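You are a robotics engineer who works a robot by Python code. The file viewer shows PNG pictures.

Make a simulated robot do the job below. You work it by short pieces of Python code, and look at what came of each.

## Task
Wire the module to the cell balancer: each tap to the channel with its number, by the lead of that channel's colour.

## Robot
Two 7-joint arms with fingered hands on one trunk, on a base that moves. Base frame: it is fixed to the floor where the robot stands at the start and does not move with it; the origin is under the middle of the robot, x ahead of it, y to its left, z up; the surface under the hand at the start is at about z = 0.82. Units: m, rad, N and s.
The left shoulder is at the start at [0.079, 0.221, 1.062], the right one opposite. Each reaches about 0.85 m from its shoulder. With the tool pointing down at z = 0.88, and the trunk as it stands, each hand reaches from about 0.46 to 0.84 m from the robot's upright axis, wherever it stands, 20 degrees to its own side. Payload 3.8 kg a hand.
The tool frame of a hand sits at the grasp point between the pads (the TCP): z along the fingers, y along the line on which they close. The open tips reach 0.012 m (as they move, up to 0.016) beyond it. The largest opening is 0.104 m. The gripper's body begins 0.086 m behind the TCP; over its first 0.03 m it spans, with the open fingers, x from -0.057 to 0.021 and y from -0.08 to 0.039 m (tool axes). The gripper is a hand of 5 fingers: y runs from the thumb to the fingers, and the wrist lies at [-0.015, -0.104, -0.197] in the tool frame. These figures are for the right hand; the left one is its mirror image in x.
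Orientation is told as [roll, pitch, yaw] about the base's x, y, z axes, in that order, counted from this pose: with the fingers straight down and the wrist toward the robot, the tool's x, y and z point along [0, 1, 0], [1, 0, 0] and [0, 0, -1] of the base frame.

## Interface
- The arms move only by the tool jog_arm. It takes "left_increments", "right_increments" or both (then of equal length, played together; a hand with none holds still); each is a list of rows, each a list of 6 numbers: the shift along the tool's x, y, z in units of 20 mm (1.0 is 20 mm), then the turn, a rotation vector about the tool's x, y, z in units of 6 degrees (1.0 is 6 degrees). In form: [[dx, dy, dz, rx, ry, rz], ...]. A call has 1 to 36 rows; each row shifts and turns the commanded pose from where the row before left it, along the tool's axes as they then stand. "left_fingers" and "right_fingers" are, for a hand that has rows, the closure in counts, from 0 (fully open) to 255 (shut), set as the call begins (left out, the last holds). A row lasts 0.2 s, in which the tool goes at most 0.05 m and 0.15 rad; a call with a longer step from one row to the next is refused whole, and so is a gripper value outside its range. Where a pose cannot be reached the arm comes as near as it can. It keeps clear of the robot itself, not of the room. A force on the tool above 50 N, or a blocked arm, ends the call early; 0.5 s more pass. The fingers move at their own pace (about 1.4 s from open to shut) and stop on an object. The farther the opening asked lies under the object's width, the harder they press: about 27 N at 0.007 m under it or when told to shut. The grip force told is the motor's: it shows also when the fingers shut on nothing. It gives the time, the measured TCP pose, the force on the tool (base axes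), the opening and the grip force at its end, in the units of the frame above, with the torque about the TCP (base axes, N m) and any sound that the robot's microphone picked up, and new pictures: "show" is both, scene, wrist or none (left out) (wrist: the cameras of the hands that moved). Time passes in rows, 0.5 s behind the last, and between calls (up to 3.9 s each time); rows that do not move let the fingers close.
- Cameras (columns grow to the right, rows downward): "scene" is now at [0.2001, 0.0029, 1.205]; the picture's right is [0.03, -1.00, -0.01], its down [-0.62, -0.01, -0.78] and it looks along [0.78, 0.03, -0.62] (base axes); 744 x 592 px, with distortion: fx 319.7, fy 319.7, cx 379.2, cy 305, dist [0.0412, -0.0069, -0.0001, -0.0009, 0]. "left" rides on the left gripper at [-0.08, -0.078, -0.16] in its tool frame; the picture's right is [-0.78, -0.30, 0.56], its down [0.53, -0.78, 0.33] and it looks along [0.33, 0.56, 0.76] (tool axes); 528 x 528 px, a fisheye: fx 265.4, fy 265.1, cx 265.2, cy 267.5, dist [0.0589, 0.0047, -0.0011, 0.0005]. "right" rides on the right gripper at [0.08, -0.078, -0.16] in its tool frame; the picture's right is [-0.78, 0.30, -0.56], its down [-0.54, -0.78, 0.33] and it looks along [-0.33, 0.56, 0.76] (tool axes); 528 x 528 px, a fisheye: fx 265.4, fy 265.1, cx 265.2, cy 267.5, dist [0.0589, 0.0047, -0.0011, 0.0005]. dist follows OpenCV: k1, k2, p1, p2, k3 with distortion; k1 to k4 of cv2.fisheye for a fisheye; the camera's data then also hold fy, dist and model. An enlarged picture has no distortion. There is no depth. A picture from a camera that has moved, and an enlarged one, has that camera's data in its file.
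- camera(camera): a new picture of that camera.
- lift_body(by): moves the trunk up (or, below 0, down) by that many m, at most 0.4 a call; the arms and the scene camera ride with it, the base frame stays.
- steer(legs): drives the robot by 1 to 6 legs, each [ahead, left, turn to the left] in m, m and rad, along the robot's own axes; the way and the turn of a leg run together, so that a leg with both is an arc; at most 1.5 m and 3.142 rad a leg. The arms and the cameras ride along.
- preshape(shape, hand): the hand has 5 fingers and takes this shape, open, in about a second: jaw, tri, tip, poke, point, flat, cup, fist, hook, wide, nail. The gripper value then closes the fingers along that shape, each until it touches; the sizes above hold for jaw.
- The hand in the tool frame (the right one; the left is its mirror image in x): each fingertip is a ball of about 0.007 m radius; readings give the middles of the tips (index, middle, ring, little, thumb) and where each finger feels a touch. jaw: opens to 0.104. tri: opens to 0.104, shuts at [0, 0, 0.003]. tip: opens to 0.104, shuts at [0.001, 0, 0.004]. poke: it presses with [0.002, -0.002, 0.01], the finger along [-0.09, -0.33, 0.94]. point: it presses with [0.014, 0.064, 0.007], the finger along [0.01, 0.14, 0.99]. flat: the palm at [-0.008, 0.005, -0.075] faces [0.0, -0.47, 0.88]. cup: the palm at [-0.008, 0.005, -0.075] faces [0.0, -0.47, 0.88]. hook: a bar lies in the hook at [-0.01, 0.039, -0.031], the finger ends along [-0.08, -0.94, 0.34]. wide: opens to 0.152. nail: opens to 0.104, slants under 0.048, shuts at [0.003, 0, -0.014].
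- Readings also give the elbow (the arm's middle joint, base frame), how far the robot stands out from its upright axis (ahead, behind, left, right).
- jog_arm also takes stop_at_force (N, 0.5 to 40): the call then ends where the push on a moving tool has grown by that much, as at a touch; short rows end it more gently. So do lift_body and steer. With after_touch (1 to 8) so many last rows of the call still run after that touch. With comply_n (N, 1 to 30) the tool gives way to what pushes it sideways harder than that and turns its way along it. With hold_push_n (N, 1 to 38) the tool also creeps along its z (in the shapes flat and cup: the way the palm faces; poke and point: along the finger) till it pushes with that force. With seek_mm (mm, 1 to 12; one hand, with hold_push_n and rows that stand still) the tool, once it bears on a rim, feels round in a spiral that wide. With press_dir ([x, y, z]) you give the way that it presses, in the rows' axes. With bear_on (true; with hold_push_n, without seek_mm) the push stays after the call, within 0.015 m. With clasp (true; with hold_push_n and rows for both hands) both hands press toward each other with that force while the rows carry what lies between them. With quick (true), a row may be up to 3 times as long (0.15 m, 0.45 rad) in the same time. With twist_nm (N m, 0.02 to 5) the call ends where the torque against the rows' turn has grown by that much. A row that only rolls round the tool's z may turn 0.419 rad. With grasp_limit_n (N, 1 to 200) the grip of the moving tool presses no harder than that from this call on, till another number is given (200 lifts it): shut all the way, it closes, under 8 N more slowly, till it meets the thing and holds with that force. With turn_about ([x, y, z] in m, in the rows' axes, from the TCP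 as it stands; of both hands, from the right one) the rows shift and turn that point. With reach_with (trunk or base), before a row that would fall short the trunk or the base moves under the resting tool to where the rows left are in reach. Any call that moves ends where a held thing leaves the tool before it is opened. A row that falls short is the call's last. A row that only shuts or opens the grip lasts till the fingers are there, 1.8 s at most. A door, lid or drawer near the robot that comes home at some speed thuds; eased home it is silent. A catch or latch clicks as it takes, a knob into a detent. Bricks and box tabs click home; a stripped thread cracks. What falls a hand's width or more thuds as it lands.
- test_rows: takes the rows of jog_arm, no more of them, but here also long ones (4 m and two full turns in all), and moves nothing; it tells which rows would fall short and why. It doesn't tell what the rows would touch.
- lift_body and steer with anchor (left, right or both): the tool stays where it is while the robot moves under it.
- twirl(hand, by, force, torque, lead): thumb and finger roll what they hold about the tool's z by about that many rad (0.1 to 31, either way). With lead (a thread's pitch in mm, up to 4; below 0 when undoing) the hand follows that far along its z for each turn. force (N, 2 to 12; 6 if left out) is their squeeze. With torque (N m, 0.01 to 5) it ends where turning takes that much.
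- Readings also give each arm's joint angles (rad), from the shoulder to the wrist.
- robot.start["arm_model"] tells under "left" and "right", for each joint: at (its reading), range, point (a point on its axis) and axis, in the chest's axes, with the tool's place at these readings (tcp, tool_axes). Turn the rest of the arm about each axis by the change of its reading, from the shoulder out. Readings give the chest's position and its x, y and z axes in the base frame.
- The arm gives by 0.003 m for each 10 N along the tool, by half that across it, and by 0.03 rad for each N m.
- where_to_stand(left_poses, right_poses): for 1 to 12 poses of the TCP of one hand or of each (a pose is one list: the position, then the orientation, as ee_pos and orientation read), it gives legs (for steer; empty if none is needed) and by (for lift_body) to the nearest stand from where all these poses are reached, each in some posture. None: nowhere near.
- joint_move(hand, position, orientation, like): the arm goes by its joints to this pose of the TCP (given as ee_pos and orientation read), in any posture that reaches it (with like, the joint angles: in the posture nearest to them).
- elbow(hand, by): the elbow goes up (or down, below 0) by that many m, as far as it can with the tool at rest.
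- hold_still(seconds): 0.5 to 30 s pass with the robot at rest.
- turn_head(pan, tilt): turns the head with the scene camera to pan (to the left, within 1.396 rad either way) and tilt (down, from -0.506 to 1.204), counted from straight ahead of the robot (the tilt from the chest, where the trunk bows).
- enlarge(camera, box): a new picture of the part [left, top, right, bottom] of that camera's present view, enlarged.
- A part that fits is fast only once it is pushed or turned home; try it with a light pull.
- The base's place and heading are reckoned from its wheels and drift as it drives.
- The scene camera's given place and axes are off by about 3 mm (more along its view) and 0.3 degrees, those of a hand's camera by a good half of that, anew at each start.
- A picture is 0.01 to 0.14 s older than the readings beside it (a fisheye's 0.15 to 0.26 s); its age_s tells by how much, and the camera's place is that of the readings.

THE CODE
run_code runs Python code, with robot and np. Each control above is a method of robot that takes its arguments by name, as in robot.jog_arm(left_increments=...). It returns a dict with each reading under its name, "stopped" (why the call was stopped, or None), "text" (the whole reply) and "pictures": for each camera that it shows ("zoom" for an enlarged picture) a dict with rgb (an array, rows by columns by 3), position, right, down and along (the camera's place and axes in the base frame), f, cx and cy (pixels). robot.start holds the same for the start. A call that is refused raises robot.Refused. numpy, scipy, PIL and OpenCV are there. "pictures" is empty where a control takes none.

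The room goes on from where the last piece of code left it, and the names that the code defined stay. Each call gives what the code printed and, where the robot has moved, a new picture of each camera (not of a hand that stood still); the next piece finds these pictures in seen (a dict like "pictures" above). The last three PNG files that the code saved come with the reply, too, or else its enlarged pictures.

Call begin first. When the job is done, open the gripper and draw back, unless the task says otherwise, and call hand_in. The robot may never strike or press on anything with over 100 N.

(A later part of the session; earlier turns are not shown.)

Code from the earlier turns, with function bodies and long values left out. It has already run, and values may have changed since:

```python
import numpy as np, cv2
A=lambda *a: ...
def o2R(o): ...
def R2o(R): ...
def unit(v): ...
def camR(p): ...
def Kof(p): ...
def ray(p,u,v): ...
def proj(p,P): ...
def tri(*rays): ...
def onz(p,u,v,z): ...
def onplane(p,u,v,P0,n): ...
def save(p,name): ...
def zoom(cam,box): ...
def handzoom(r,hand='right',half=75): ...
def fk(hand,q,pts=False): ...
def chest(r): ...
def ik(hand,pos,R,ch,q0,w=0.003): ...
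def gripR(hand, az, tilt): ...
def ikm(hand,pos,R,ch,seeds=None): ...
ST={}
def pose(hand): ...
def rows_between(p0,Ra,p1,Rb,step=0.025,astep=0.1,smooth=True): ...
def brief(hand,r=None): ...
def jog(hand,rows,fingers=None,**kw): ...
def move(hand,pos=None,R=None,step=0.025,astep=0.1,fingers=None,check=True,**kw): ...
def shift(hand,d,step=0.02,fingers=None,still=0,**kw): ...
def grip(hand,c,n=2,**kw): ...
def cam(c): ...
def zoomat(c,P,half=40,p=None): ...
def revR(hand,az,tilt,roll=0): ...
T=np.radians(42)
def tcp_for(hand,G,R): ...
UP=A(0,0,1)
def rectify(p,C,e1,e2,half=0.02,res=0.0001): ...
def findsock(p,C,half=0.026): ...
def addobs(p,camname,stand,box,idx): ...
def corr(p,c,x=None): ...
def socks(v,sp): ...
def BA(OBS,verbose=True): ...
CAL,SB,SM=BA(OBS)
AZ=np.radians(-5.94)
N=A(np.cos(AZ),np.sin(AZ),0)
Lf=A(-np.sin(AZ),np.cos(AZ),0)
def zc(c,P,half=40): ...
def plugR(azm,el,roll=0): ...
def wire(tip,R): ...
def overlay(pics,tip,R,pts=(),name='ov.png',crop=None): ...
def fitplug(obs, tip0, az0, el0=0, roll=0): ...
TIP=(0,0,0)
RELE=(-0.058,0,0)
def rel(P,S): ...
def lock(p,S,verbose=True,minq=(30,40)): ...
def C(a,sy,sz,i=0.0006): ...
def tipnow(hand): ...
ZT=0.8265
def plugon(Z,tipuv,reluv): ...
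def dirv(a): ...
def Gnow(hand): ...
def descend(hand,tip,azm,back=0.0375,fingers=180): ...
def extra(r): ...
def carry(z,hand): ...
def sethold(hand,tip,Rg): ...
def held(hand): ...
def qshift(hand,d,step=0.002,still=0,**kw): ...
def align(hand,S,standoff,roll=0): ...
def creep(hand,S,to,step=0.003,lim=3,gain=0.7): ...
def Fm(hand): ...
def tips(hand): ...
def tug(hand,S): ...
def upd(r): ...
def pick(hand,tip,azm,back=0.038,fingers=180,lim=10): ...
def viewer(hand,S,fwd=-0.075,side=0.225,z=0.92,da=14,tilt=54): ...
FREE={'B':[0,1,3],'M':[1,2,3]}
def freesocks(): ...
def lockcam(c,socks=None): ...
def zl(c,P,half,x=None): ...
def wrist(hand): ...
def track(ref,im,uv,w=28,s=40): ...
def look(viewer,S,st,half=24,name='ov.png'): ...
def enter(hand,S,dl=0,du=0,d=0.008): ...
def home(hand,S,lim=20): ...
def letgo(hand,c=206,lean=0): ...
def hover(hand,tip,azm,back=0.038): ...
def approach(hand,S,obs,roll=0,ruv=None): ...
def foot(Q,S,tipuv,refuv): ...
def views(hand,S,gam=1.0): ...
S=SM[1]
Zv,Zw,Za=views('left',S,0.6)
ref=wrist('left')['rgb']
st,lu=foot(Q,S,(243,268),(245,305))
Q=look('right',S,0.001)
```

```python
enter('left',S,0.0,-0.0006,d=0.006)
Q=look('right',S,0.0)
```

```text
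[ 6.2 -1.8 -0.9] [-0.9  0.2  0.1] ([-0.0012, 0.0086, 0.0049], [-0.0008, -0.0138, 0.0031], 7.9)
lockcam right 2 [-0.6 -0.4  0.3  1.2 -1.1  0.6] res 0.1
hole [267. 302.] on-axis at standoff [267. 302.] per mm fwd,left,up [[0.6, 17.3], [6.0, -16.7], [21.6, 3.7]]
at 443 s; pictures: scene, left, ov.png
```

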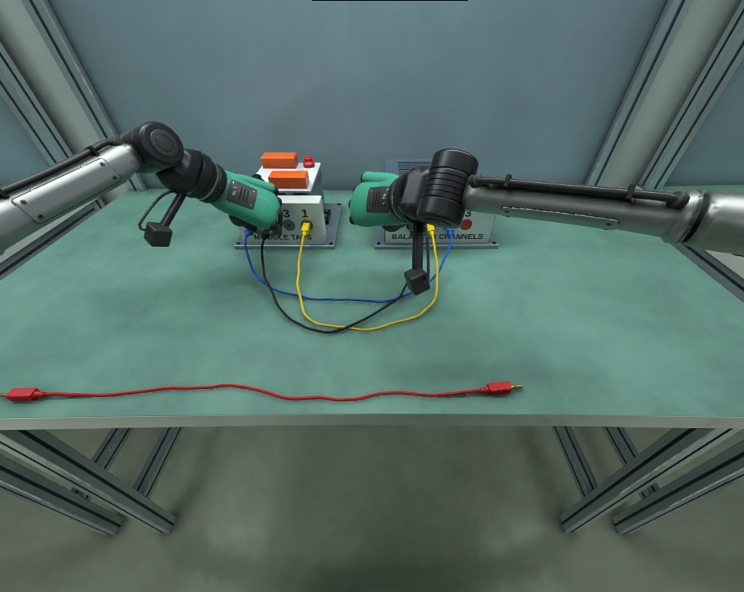

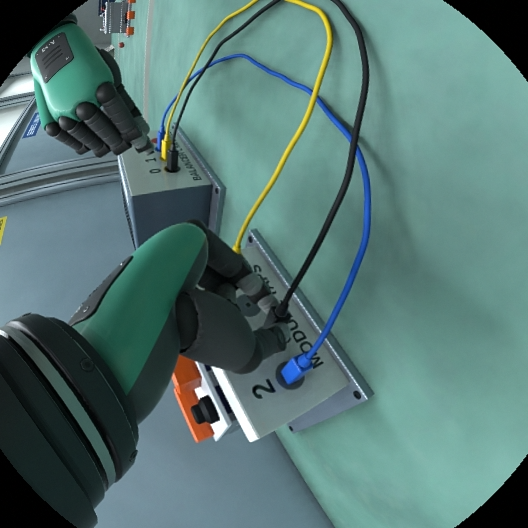

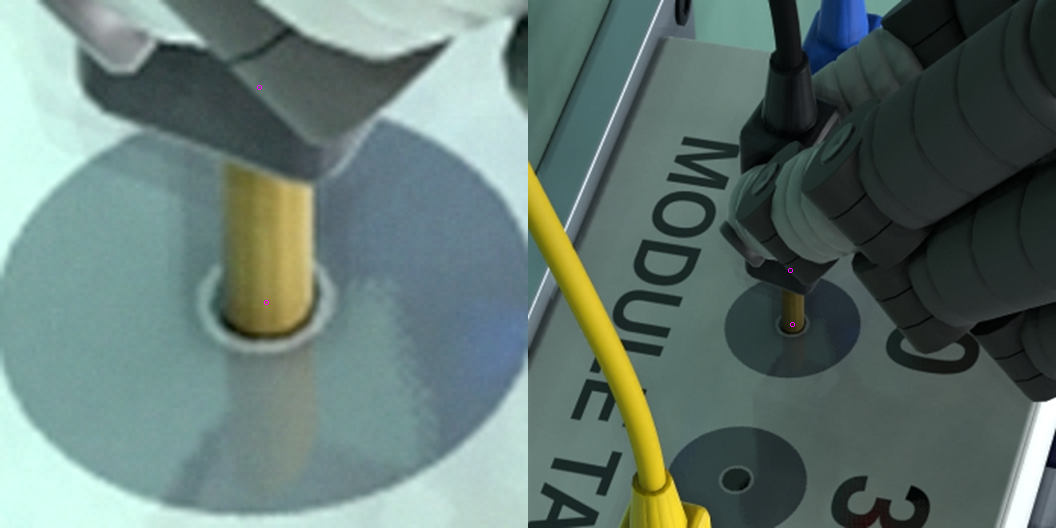

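```python
ok=home('left',S); print(ok)
if ok:
    tug('left',S)
    Zv=zl('right',S-N*0.02-Lf*0.015,36); Za=zl('scene',S-N*0.03,25); Zw=zl('left',pose('left')[0],60)
    overlay([Zv,Zw,Za],SM[2]+N*0.018,plugR(AZ,0),name='a.png')
```

```text
[ 9.3 -1.9  0.2] [-2.8  0.4  0.2] ([-0.0024, 0.0098, 0.0046], [-0.0007, -0.0137, 0.0024], 20.2) [0, 4]
[12.5 -2.8 -0.7] [-4.6  1.3  0. ] ([-0.0024, 0.0098, 0.0046], [-0.0007, -0.0137, 0.0024], 19.7) [0, 4]
[14.1 -2.1  0.5] [-6.7  0.8 -0.2] ([-0.0024, 0.0098, 0.0046], [-0.0007, -0.0137, 0.0024], 19.9) [0, 4]
[14.3 -1.2 -0.6] [-8.1  0.6 -0.2] ([-0.0024, 0.0098, 0.0046], [-0.0007, -0.0137, 0.0024], 19.7) [0, 4]
[17.1 -1.8  0.1] [-10.7   0.4   0.2] ([-0.0024, 0.0098, 0.0046], [-0.0016, -0.0128, 0.0019], 20.1) [0, 4]
  >> heard: snap
[21.1 -1.9 -0.9] [-8.2  1.2 -0.2] ([-0.0024, 0.0098, 0.0046], [-0.0019, -0.0128, 0.0023], 19.9) [0, 4]
[20.6 -2.7  0. ] [-11.3   1.1  -0.4] ([-0.0024, 0.0098, 0.0046], [-0.0019, -0.0128, 0.0023], 19.9) [0, 4]
True
pull [18.2 -2.3  0.2] [ 3.1  0.3 -1.2]
reseat [19.5 -0.9  0.5] [-4.7  0.1 -1.4]
lockcam right 2 [-0.6 -0.5  0.2  1.3 -1.1  0.7] res 0.1
lockcam scene 2 [-0.  -0.1  0.3  0.1 -0.3  0.4] res 0.1
lockcam left 1 [ 0.5 -0.4  0.1  0.8  1.  -0.1] res 0.2
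at 464 s; pictures: scene, left, a.png
```

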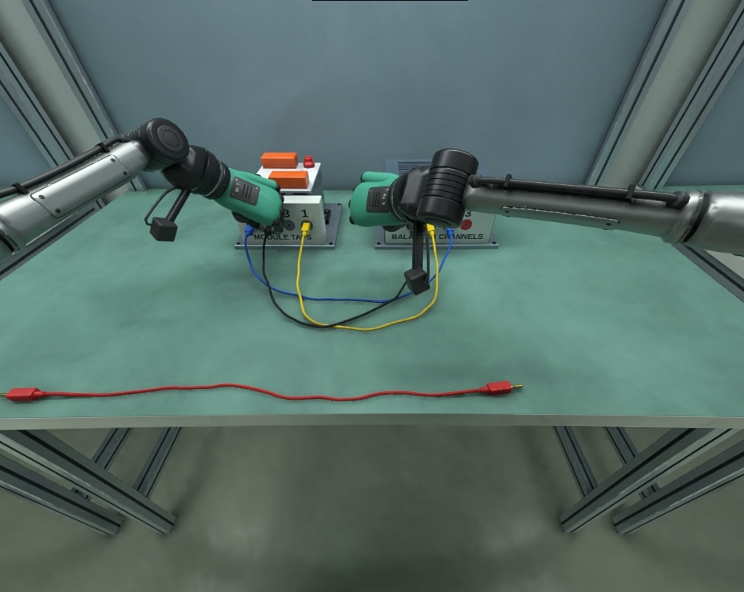

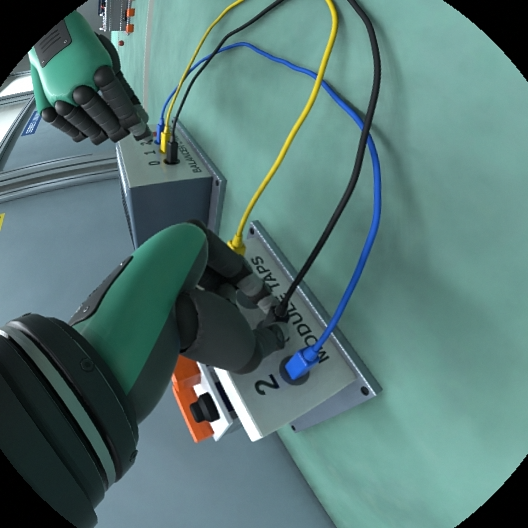

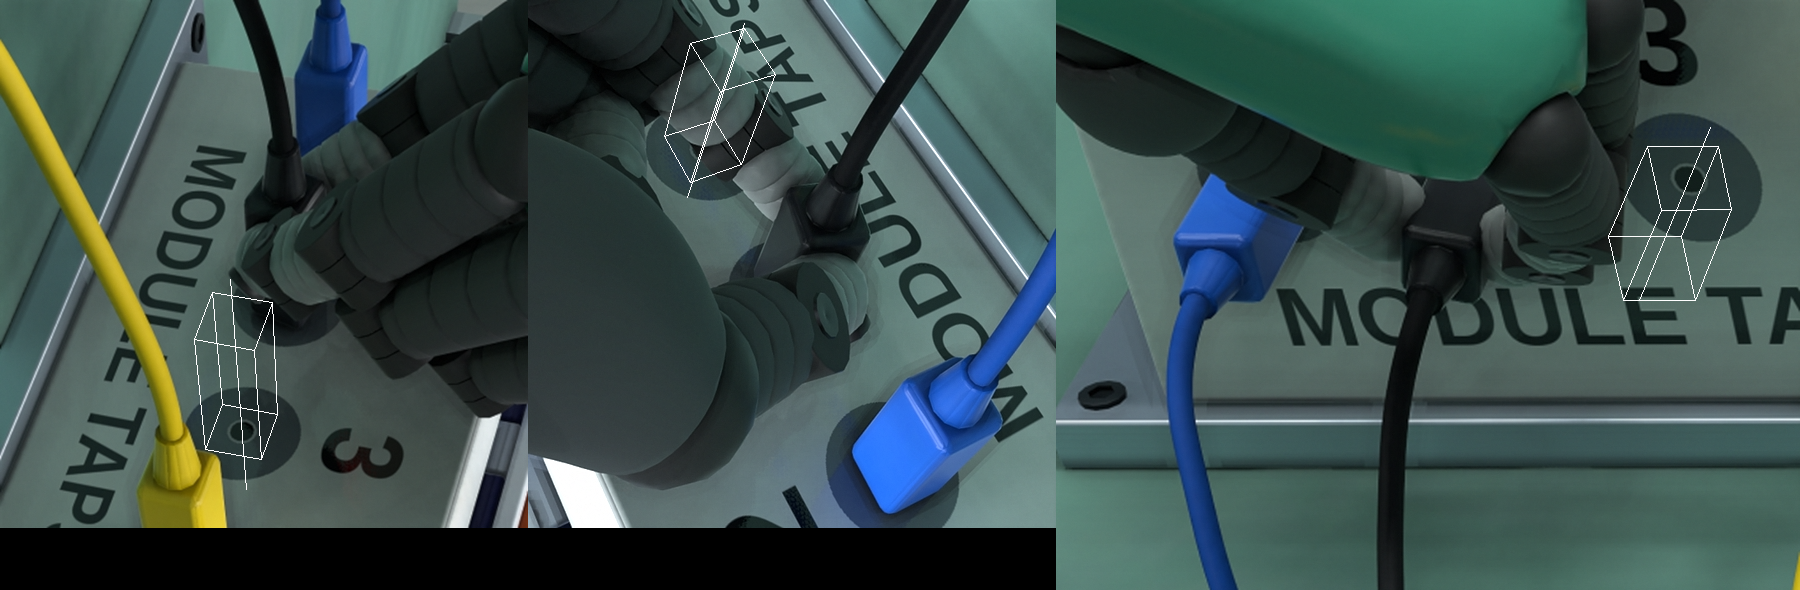

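```python
letgo('left',206,-0.2)
FREE['M']=[2]
Zv=zl('right',S-N*0.015,26); Za=zl('scene',S-N*0.015,25)
overlay([Zv,Za],S+N*0.018,plugR(AZ,0,np.radians(8)),name='a.png')
p=corr(cam('scene'),'scene'); P=onz(p,499,388,ZT); print(P)
Za=zl('scene',P,26); save(Za,'b.png')
```

```text
open 0.0219 ([0.0002, 0.0174, 0.0043], [0.0004, -0.018, 0.0017], 0.0) [-0.8  0.1  0. ] None
[-0.3, -0.2, 0.5] None
lockcam right 2 [-0.3 -0.5 -0.   1.3 -0.6  0.5] res 0.1
lockcam scene 2 [-0.  -0.1  0.2  0.1 -0.3  0.4] res 0.1
[ 0.5132 -0.2651  0.8265]
lockcam scene 2 [-0.  -0.1  0.2  0.1 -0.3  0.4] res 0.1
at 471 s; pictures: scene, left, a.png, b.png
```

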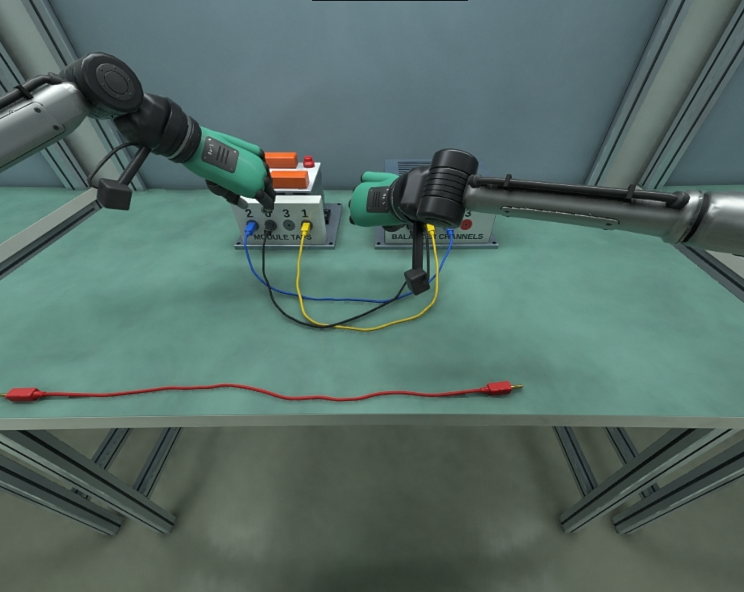

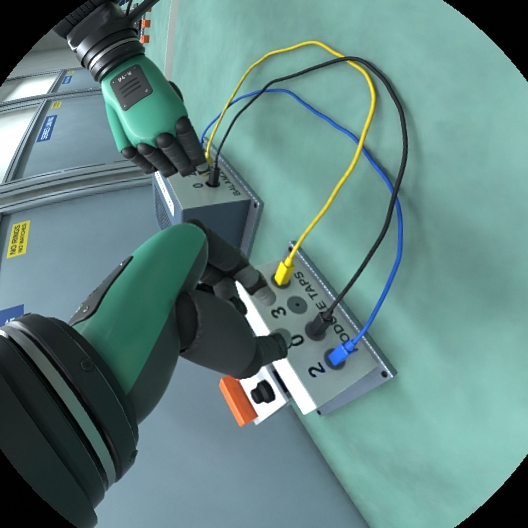

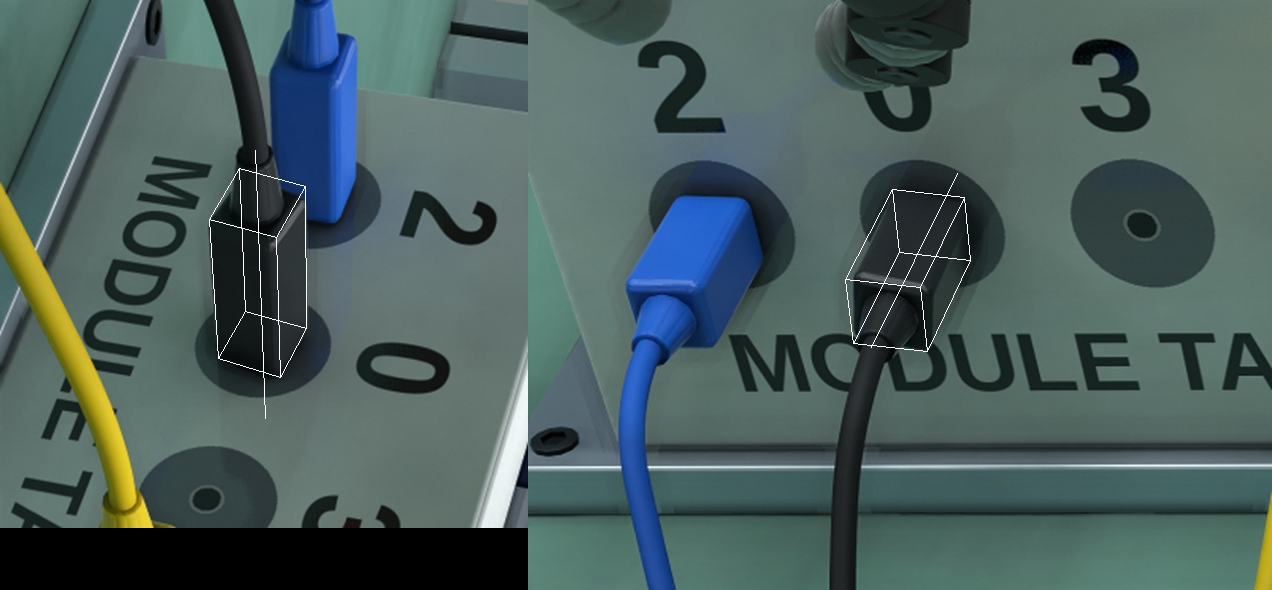

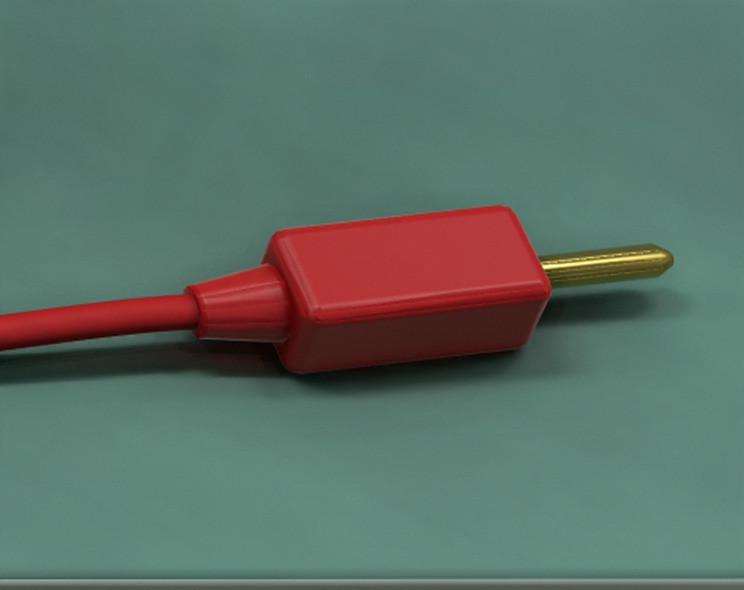

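```python
tip,azm=plugon(Za,(674,260),(196,311))
Rp=revR('right',azm,T); G=tip-dirv(azm)*0.038
for dz in [0.09,0]:
    q,e,mg,el=ik('right',tcp_for('right',G+UP*dz,Rp),Rp,chest(ST),A(2.0,0.96,-2.0,2.3,0.73,-1.8,1.2)); print(q,e,mg,el)
p0,Ra=pose('right'); P1=A(0.70,-0.24,0.97); R1=revR('right',np.radians(-50),T)
rows=rows_between(p0,Ra,P1,R1,0.05,0.15,False)+rows_between(P1,R1,tcp_for('right',G+UP*0.09,Rp),Rp,0.05,0.15,False)+rows_between(G+UP*0.09,Rp,G,Rp,0.02,0.15,False)
print(robot.test_rows(right_increments=rows)['text'])
```

```text
plug tip [ 0.5132 -0.2979  0.8265] az -89.3 len 57.9
[ 2.4358  0.511  -2.0354  2.3313  1.1921 -1.759   1.3423] 6.249389152749475e-05 0.18199269140448893 [ 0.3609 -0.4363  1.2084]
[ 2.236   0.4192 -2.1789  2.2959  0.9849 -1.7339  1.51  ] 5.890838144233139e-05 0.21741508709071278 [ 0.3971 -0.417   1.1612]
every row is in reach
right fingertips at the last pose, as now bent (base frame): [[0.529, -0.26, 0.828], [0.508, -0.233, 0.872], [0.505, -0.24, 0.888], [0.503, -0.243, 0.901], [0.494, -0.259, 0.828]]
at 471 s; pictures: scene
```

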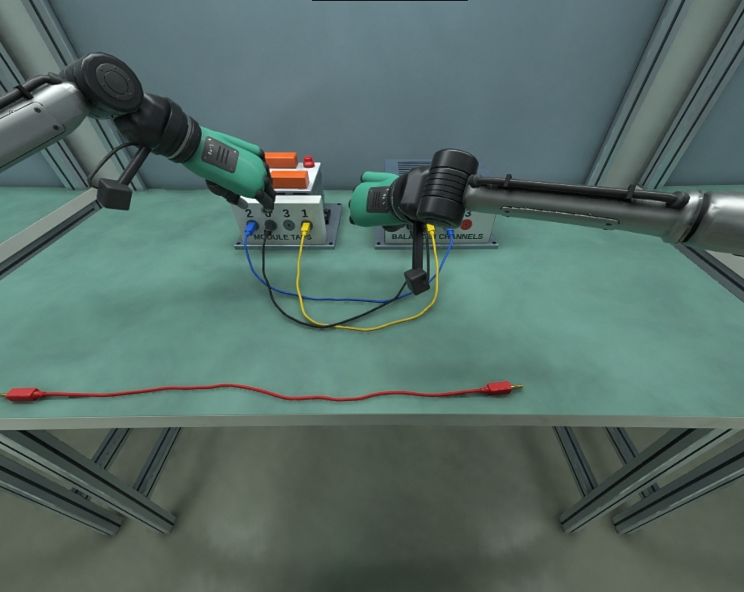

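```python
print('edge',onz(Za,400,580,0.8205),G)
move('right',P1,R1,fingers=180)
move('right',[0.58,-0.27,0.94],Rp)
Zw,Za2=hover('right',tip,azm); print(ST['right_joint angles'])
```

```text
edge [ 0.4805 -0.2535  0.8205] [ 0.5127 -0.2599  0.8265]
  moved right [ 0.6983 -0.2409  0.9706] err mm [-1.7 -0.9  0.6] deg [-0.  -0.1 -0.4] F [0.0, 0.0, -0.1] 
  moved right [ 0.5806 -0.2702  0.9404] err mm [ 0.6 -0.2  0.4] deg [0.  0.1 0.1] F [-0.2, 0.0, 0.2] 
  moved right [ 0.5136 -0.2576  0.9183] err mm [ 0.9  0.2 -1.1] deg [0.1 0.1 0.1] F [0.0, 1.1, -0.1] 
  moved right [ 0.5113 -0.2589  0.8594] err mm [-1.4 -1.1 -0. ] deg [ 0.   0.2 -0. ] F [0.1, 0.7, 0.3] 
[2.258, 0.496, -2.072, 2.334, 1.026, -1.799, 1.422]
at 479 s; pictures: scene, right, ov.png
```

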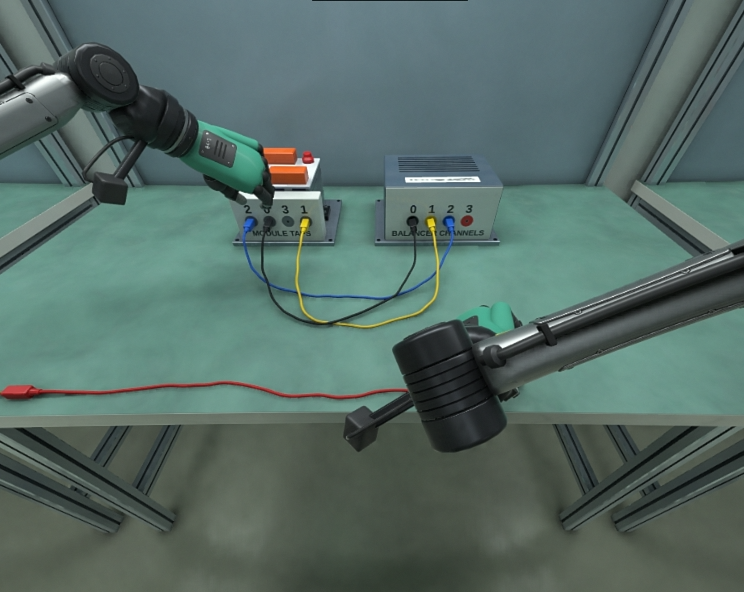

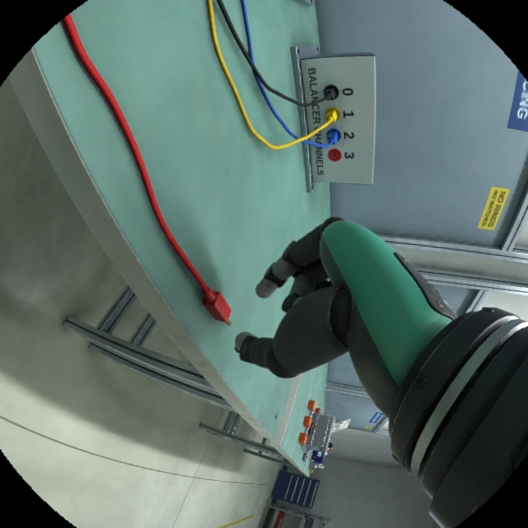

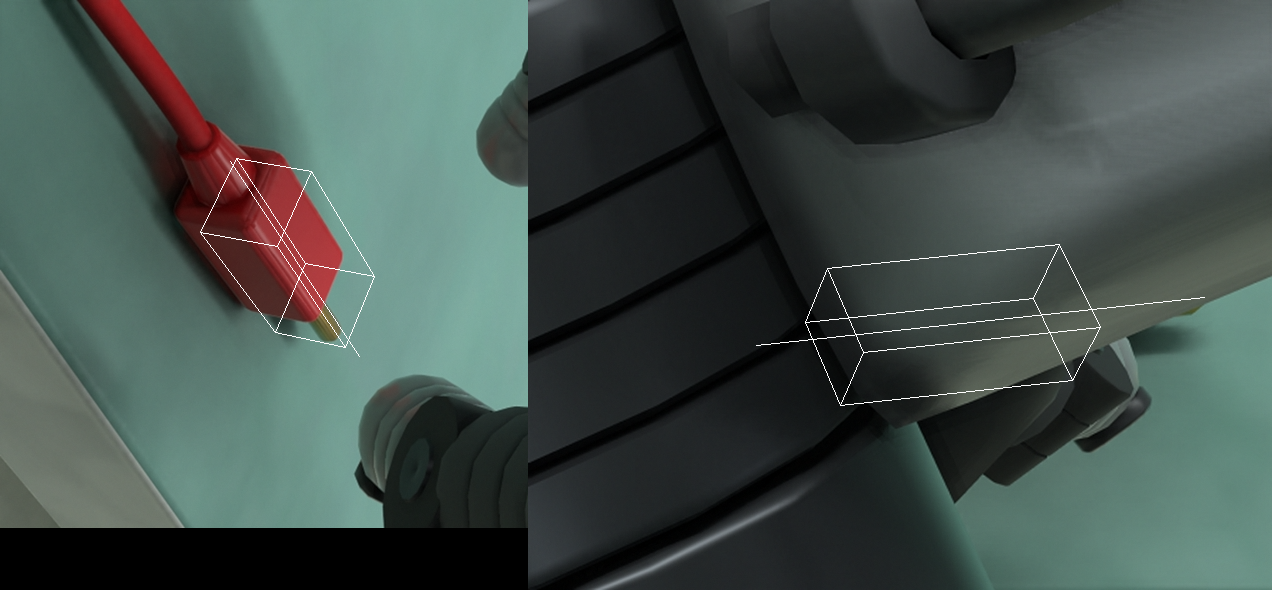

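```python
Zw1=zl('right',G,45)
print(tri(ray(Za,674,260),ray(Zw1,333,337)),tri(ray(Za,196,311),ray(Zw1,198,140)))
move('right',tcp_for('right',G+UP*0.016,Rp),Rp,step=0.008); upd(robot.hold_still(seconds=1)); brief('right')
Zw2=zl('right',G,45); Zw3=zc('right',G,45)
overlay([Zw1,Zw2,Zw3],tip,plugR(azm,0))
```

```text
lockcam right none
(array([ 0.5176, -0.3024,  0.8184]), array([0.0003, 0.0003])) (array([ 0.5173, -0.2436,  0.8177]), array([0.0003, 0.0003]))
  moved right [ 0.5142 -0.2573  0.8455] err mm [1.5 0.5 0.1] deg [-0.1 -0.3 -0. ] F [0.0, -0.5, -0.7] 
right pos [0.5143, -0.2572, 0.8458] o [-0.735, -0.006, 0.015] F [-0.5, -0.1, 0.4] T [0.04, 0.02, 0.06] open 0.0303 grip 0.0 stop None
lockcam right 1 [-0.2 -0.   0.1 -0.1 -0.8 -0.3] res 0.1
at 480 s; pictures: scene, right, ov.png
```

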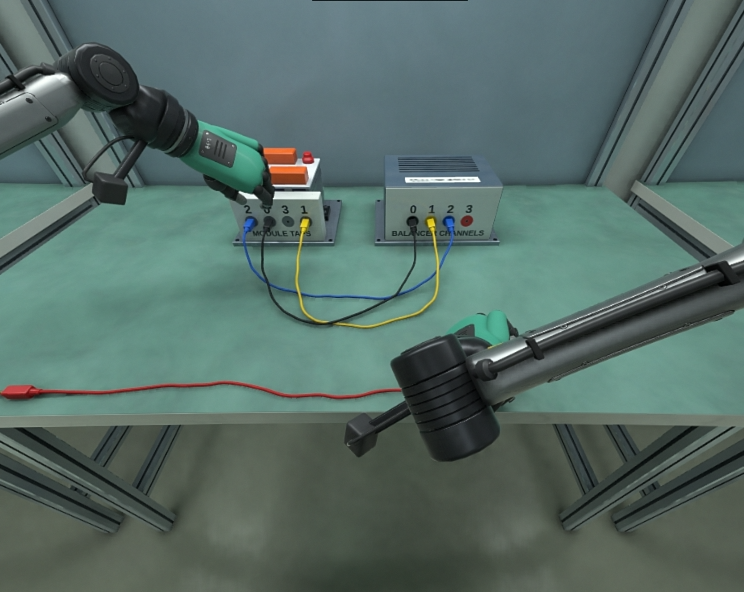

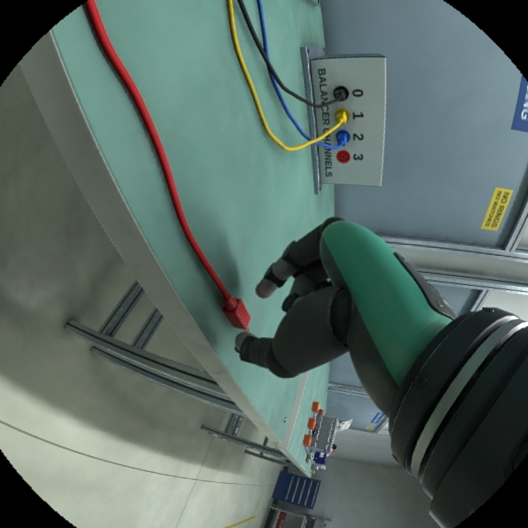

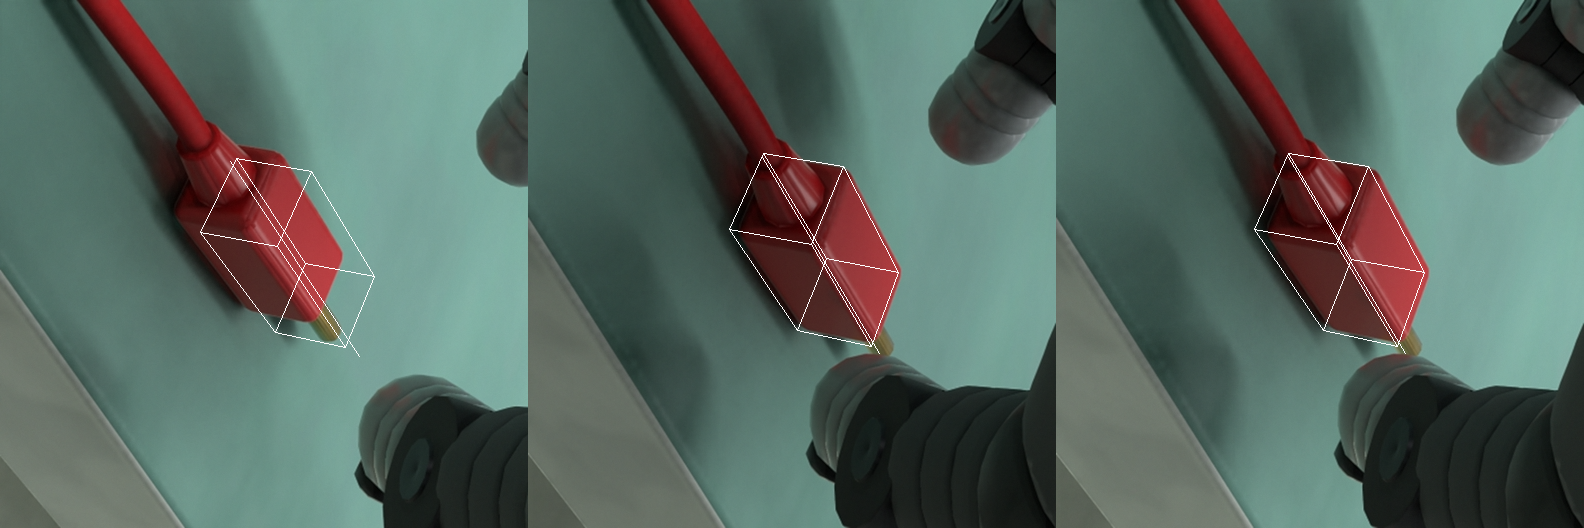

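```python
Zw,Zside=pick('right',tip,azm,lim=10,back=0.0385)
jog('right',[[0]*6]*2,255,grasp_limit_n=18); print(tips('right'))
```

```text
moved right [ 0.512  -0.2565  0.8432] err mm [-0.7  0.8 -0.2] deg [0.1 0.2 0.1] F [0.3, 0.2, -1.0] 
right pos [0.5131, -0.257, 0.8389] o [-0.731, 0.003, 0.014] F [-0.8, -0.3, -0.6] T [0.0, 0.01, -0.01] open 0.0303 grip 0.0 stop None
  >> stopped in row 7 (right hand): the force on the tool changed by as much as was asked; the commanded pose now lies on the row's line, as far along as the tool got | STOP stopped in row 7 (right hand): the force on the tool changed by as much as was asked; the commanded pose now lies on the row's line, as far along as the tool got
right pos [0.5114, -0.2565, 0.8302] o [-0.732, 0.003, 0.014] F [-0.4, 0.3, 0.9] T [0.01, 0.03, -0.02] open 0.0304 grip 0.0 stop stopped in row 7 (right hand): the force on the tool changed by as much as was asked; the commanded pose now lies on the row's line, as far along as the tool got
G off: along -0.8 left -1.3 z 0.8272548487685834
grip ([0.001, 0.0108, 0.0041], [0.0, -0.0122, 0.0025], 4.7) 0.009 [-0.  -0.   0.1]
lifted ([0.001, 0.0108, 0.0041], [0.0, -0.0122, 0.0025], 4.6) 0.009 [-0.   0.1  0.1]
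([0.0012, 0.0092, 0.004], [0.0, -0.0122, 0.0025], 7.7)
at 491 s; pictures: scene, right, a.png, b.png
```

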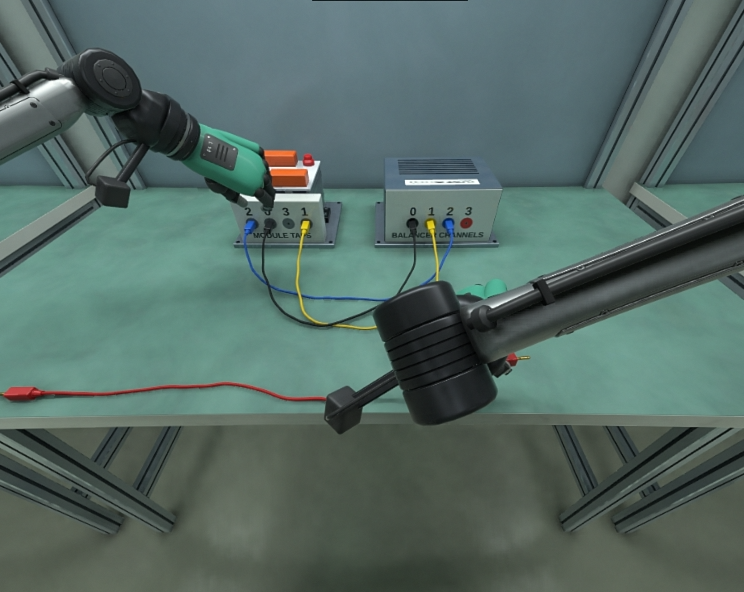

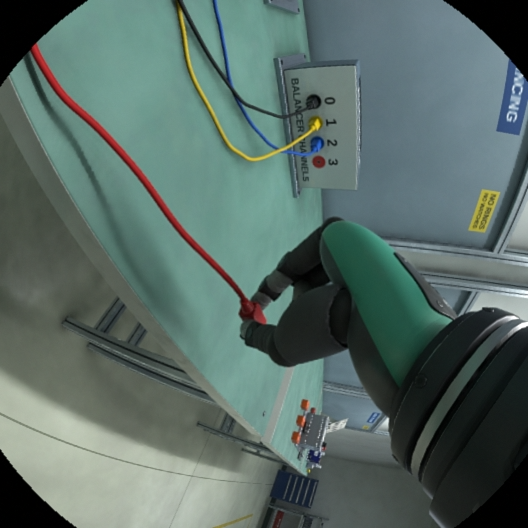

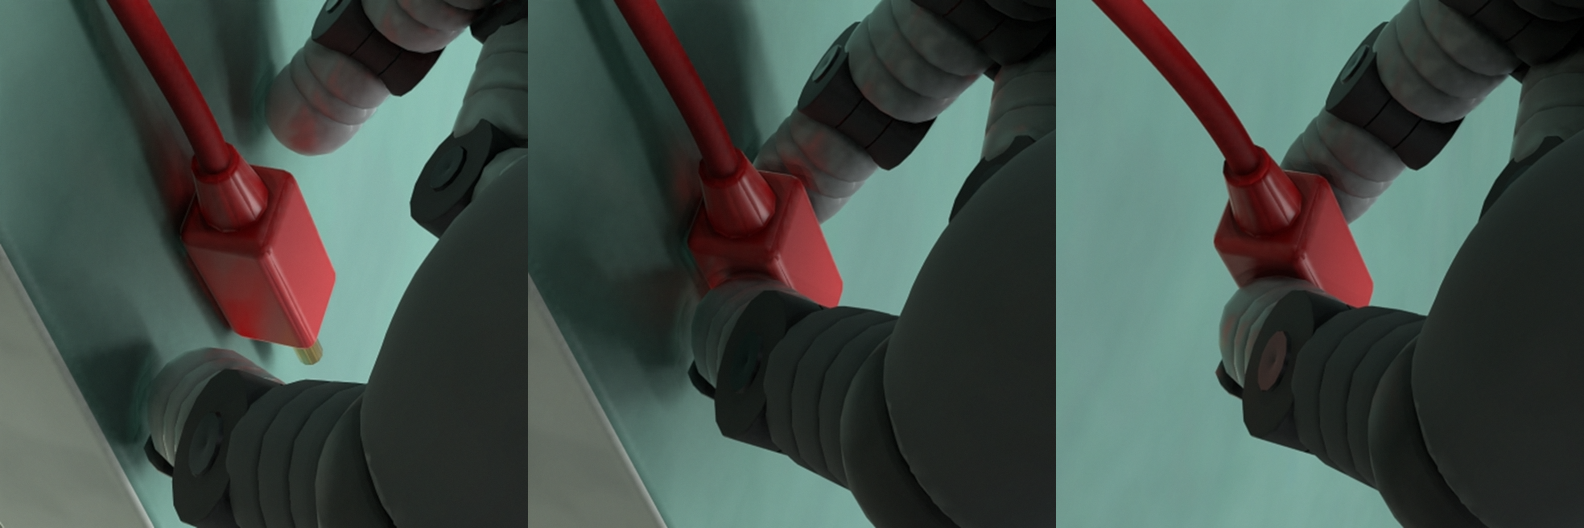

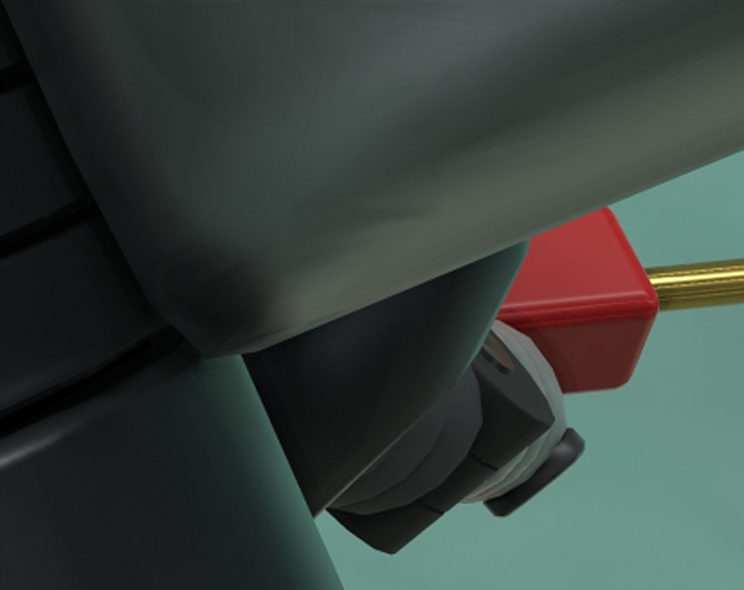

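```python
Rm=revR('right',np.radians(-82),T)
move('right',tcp_for('right',A(0.575,-0.46,0.89),Rm),Rm,step=0.012); print(tips('right'))
save(cam('scene'),'a.png')
Rm=revR('right',np.radians(-45),T)
move('right',tcp_for('right',A(0.70,-0.40,0.93),Rm),Rm,step=0.012,astep=0.07); print(tips('right'))
```

```text
moved right [ 0.5745 -0.4559  0.8931] err mm [-0.2  2.   0.2] deg [0.1 0.3 0.1] F [0.5, -0.8, 0.5] 
([0.0012, 0.0092, 0.004], [0.0, -0.0122, 0.0025], 8.1)
  moved right [ 0.6971 -0.4016  0.9335] err mm [-1.4 -3.1  0.6] deg [-0.  -0.2 -0.2] F [0.2, 0.1, 0.3] 
([0.0012, 0.0092, 0.004], [0.0, -0.0122, 0.0025], 7.8)
at 501 s; pictures: scene, right, a.png
```

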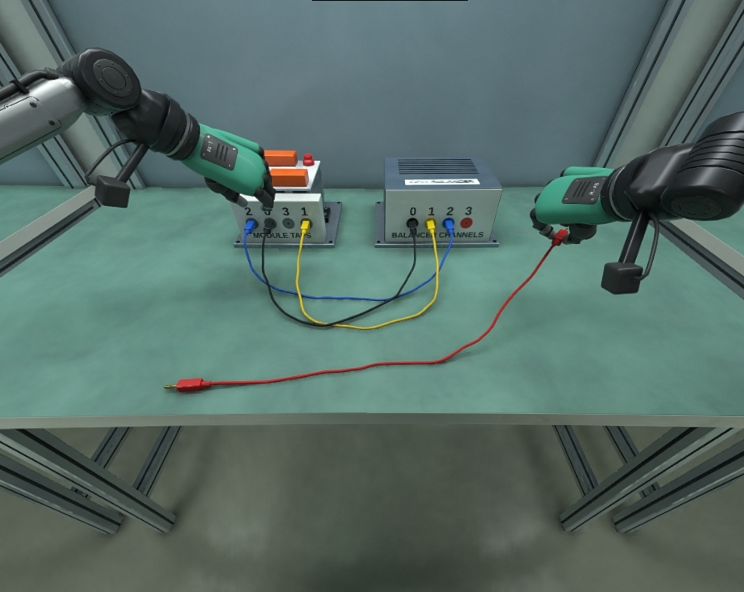

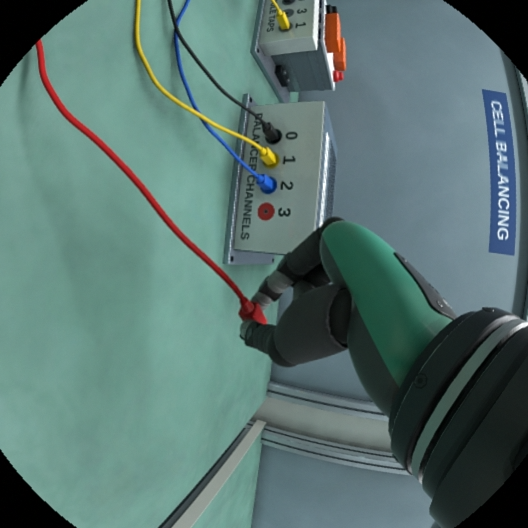

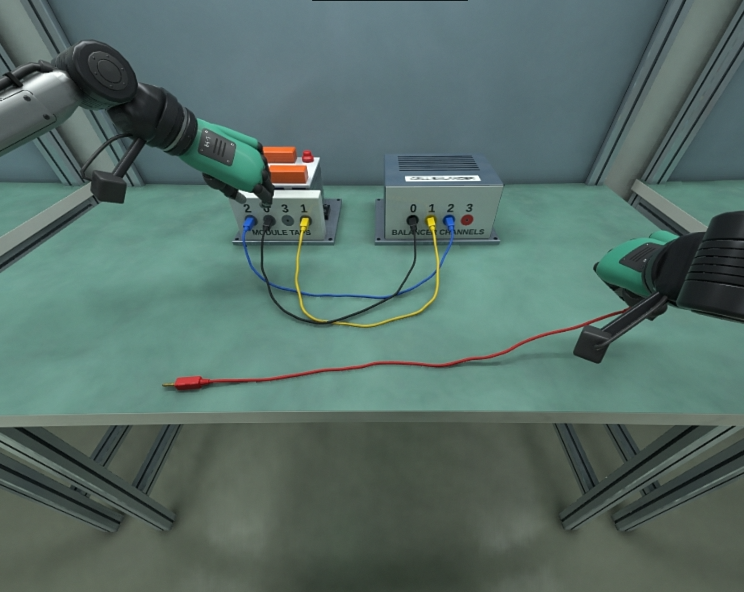

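```python
S=SB[3]
viewer('left',S,z=0.945)
Ri=revR('right',AZ,T)
move('right',tcp_for('right',S-N*0.065+UP*0.03-Lf*0.005,Ri),Ri,step=0.012,astep=0.07); print(tips('right'))
move('right',tcp_for('right',S-N*0.057+UP*0.003,Ri),Ri,step=0.008,stop_at_force=4); print(tips('right'))
upd(robot.hold_still(seconds=2))
Zv,Zw,Za=views('right',S,0.8); ref=wrist('right')['rgb']
```

```text
moved left [ 0.8052 -0.0862  0.9474] err mm [ 0.9 -1.2  2.4] deg [ 0.   0.1 -0.2] F [-0.7, -0.3, 0.4] 
  moved right [ 0.7894 -0.3134  0.9095] err mm [1.1 1.2 1.1] deg [ 0.1  0.1 -0.2] F [-0.4, 0.1, -1.2] 
([0.0012, 0.0092, 0.004], [0.0009, -0.0132, 0.0029], 8.4)
  moved right [ 0.7968 -0.3093  0.8802] err mm [-0.   1.2 -1.2] deg [0.1 0.  0.2] F [0.0, -1.2, 0.3] 
([0.0012, 0.0092, 0.004], [0.0009, -0.0132, 0.0029], 8.3)
lockcam left 2 [-0.6 -0.5 -0.4  2.6 -0.8  1.8] res 0.3
lockcam right none
lockcam scene none
at 511 s; pictures: scene, right, left, v.png, w.png, s.png
```

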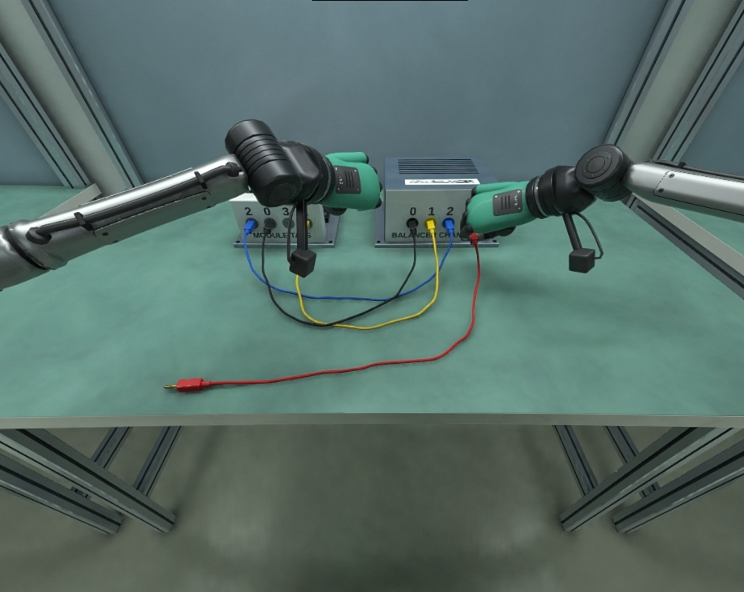

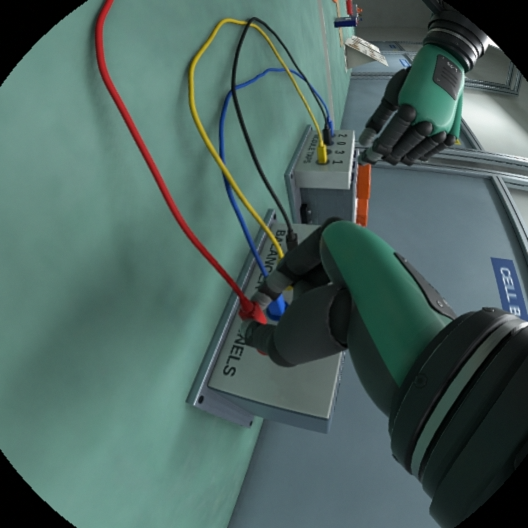

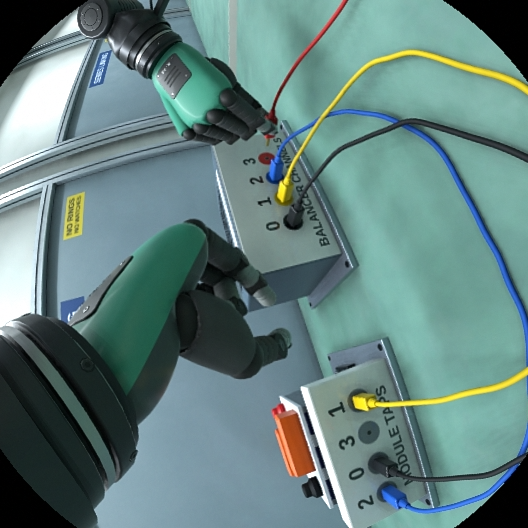

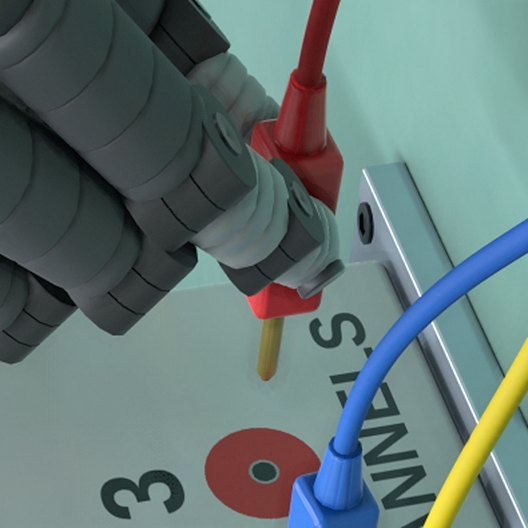

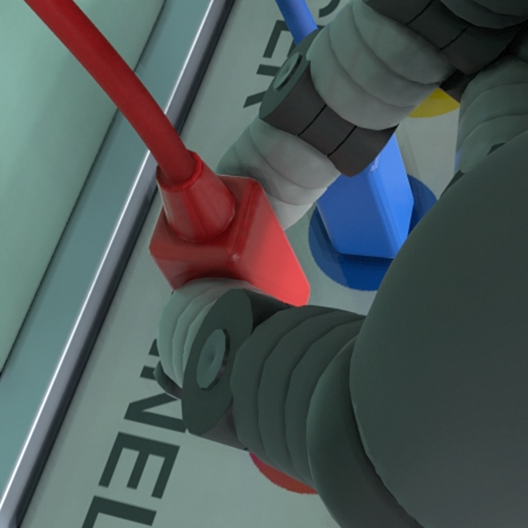

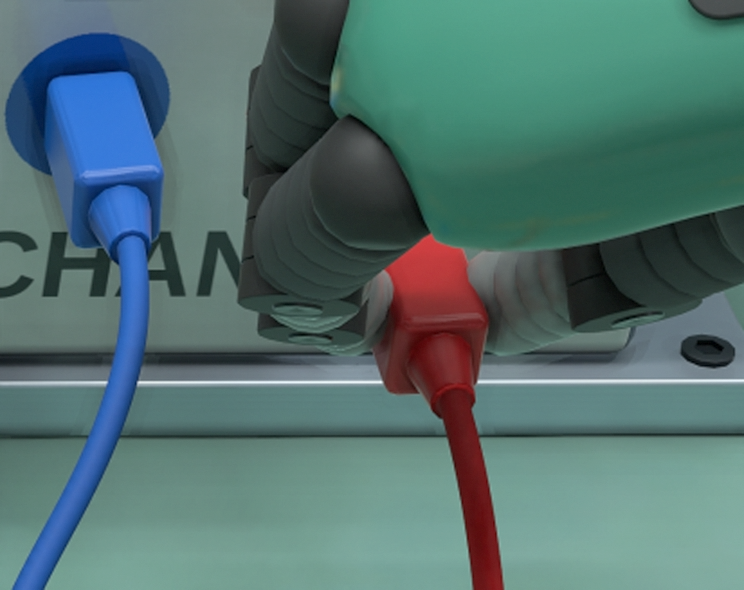

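```python
Q=approach('right',S,[(Zv,TIP,(265,380)),(Zv,RELE,(308,79)),(Zw,RELE,(180,170)),(Za,RELE,(453,401))],ruv=(185,180))
```

```text
fit tip [ 0.8348 -0.3163  0.8764] az -6.0 el 1.9 res [ 0.  -0.  -1.3  0.8 -2.1 -1.2  0.5 -1.2]
[-20.8  -1.8   0.9]
  moved right [ 0.8054 -0.308   0.8805] err mm [-0.3  0.6 -0.4] deg [-0.  -0.2  0. ] F [-0.7, -0.2, -0.5] 
tip [-12.3   0.6  -0.2] axis off deg [0.  0.2]
[-8.5 -0.5 -0.4] ((-1, -1), 0.87)
[-4.6 -0.3 -0.2] ((-1, -2), 0.83)
lockcam left 2 [-0.6 -0.5 -0.4  2.5 -1.   1.8] res 0.3
hole [261. 300.] on-axis at standoff [269. 229.] per mm fwd,left,up [[-1.8, 17.5], [6.5, 16.7], [-21.4, 3.6]]
at 515 s; pictures: scene, right, ov.png
```

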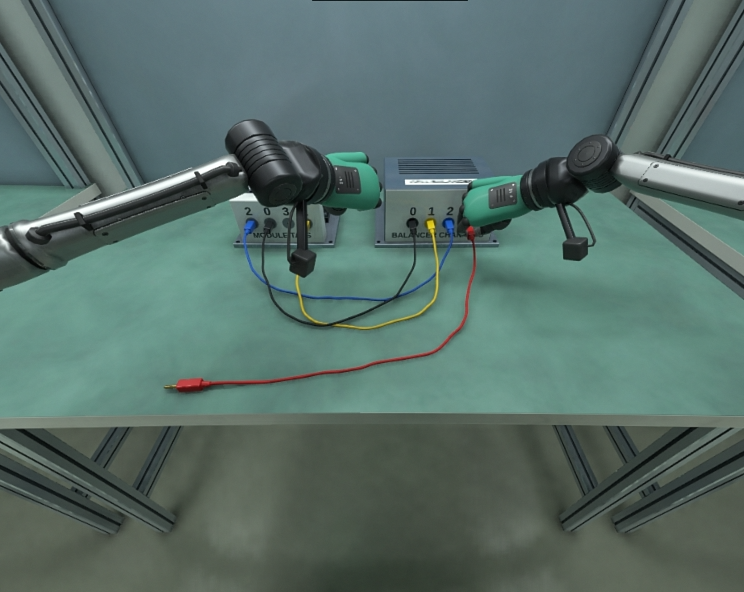

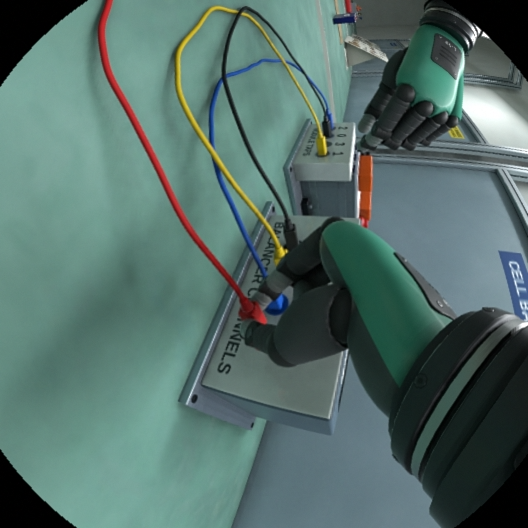

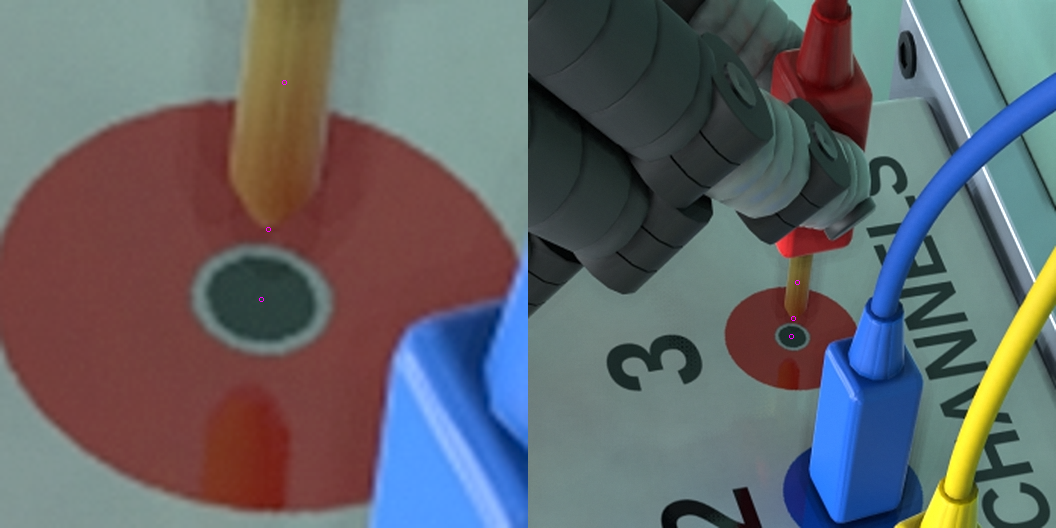

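```python
st,lu=foot(Q,S,(270,224),(251,386))
qshift('right',N*(st-0.0023)-0.7*(Lf*lu[0]+UP*lu[1]),step=0.001,stop_at_force=2.5,still=2); print(rel(held('right')[0],S),track(ref,wrist('right')['rgb'],(185,180)))
Q=look('left',S,0.002)
```

```text
standoff 4.6 left,up [0.29 0.07]
[-2.4  0.  -0.3] ((-6, -8), 0.71)
lockcam left 2 [-0.6 -0.5 -0.4  2.5 -0.9  1.7] res 0.3
hole [262. 300.] on-axis at standoff [266. 265.] per mm fwd,left,up [[-1.8, 17.5], [6.5, 16.7], [-21.4, 3.6]]
at 516 s; pictures: scene, ov.png
```

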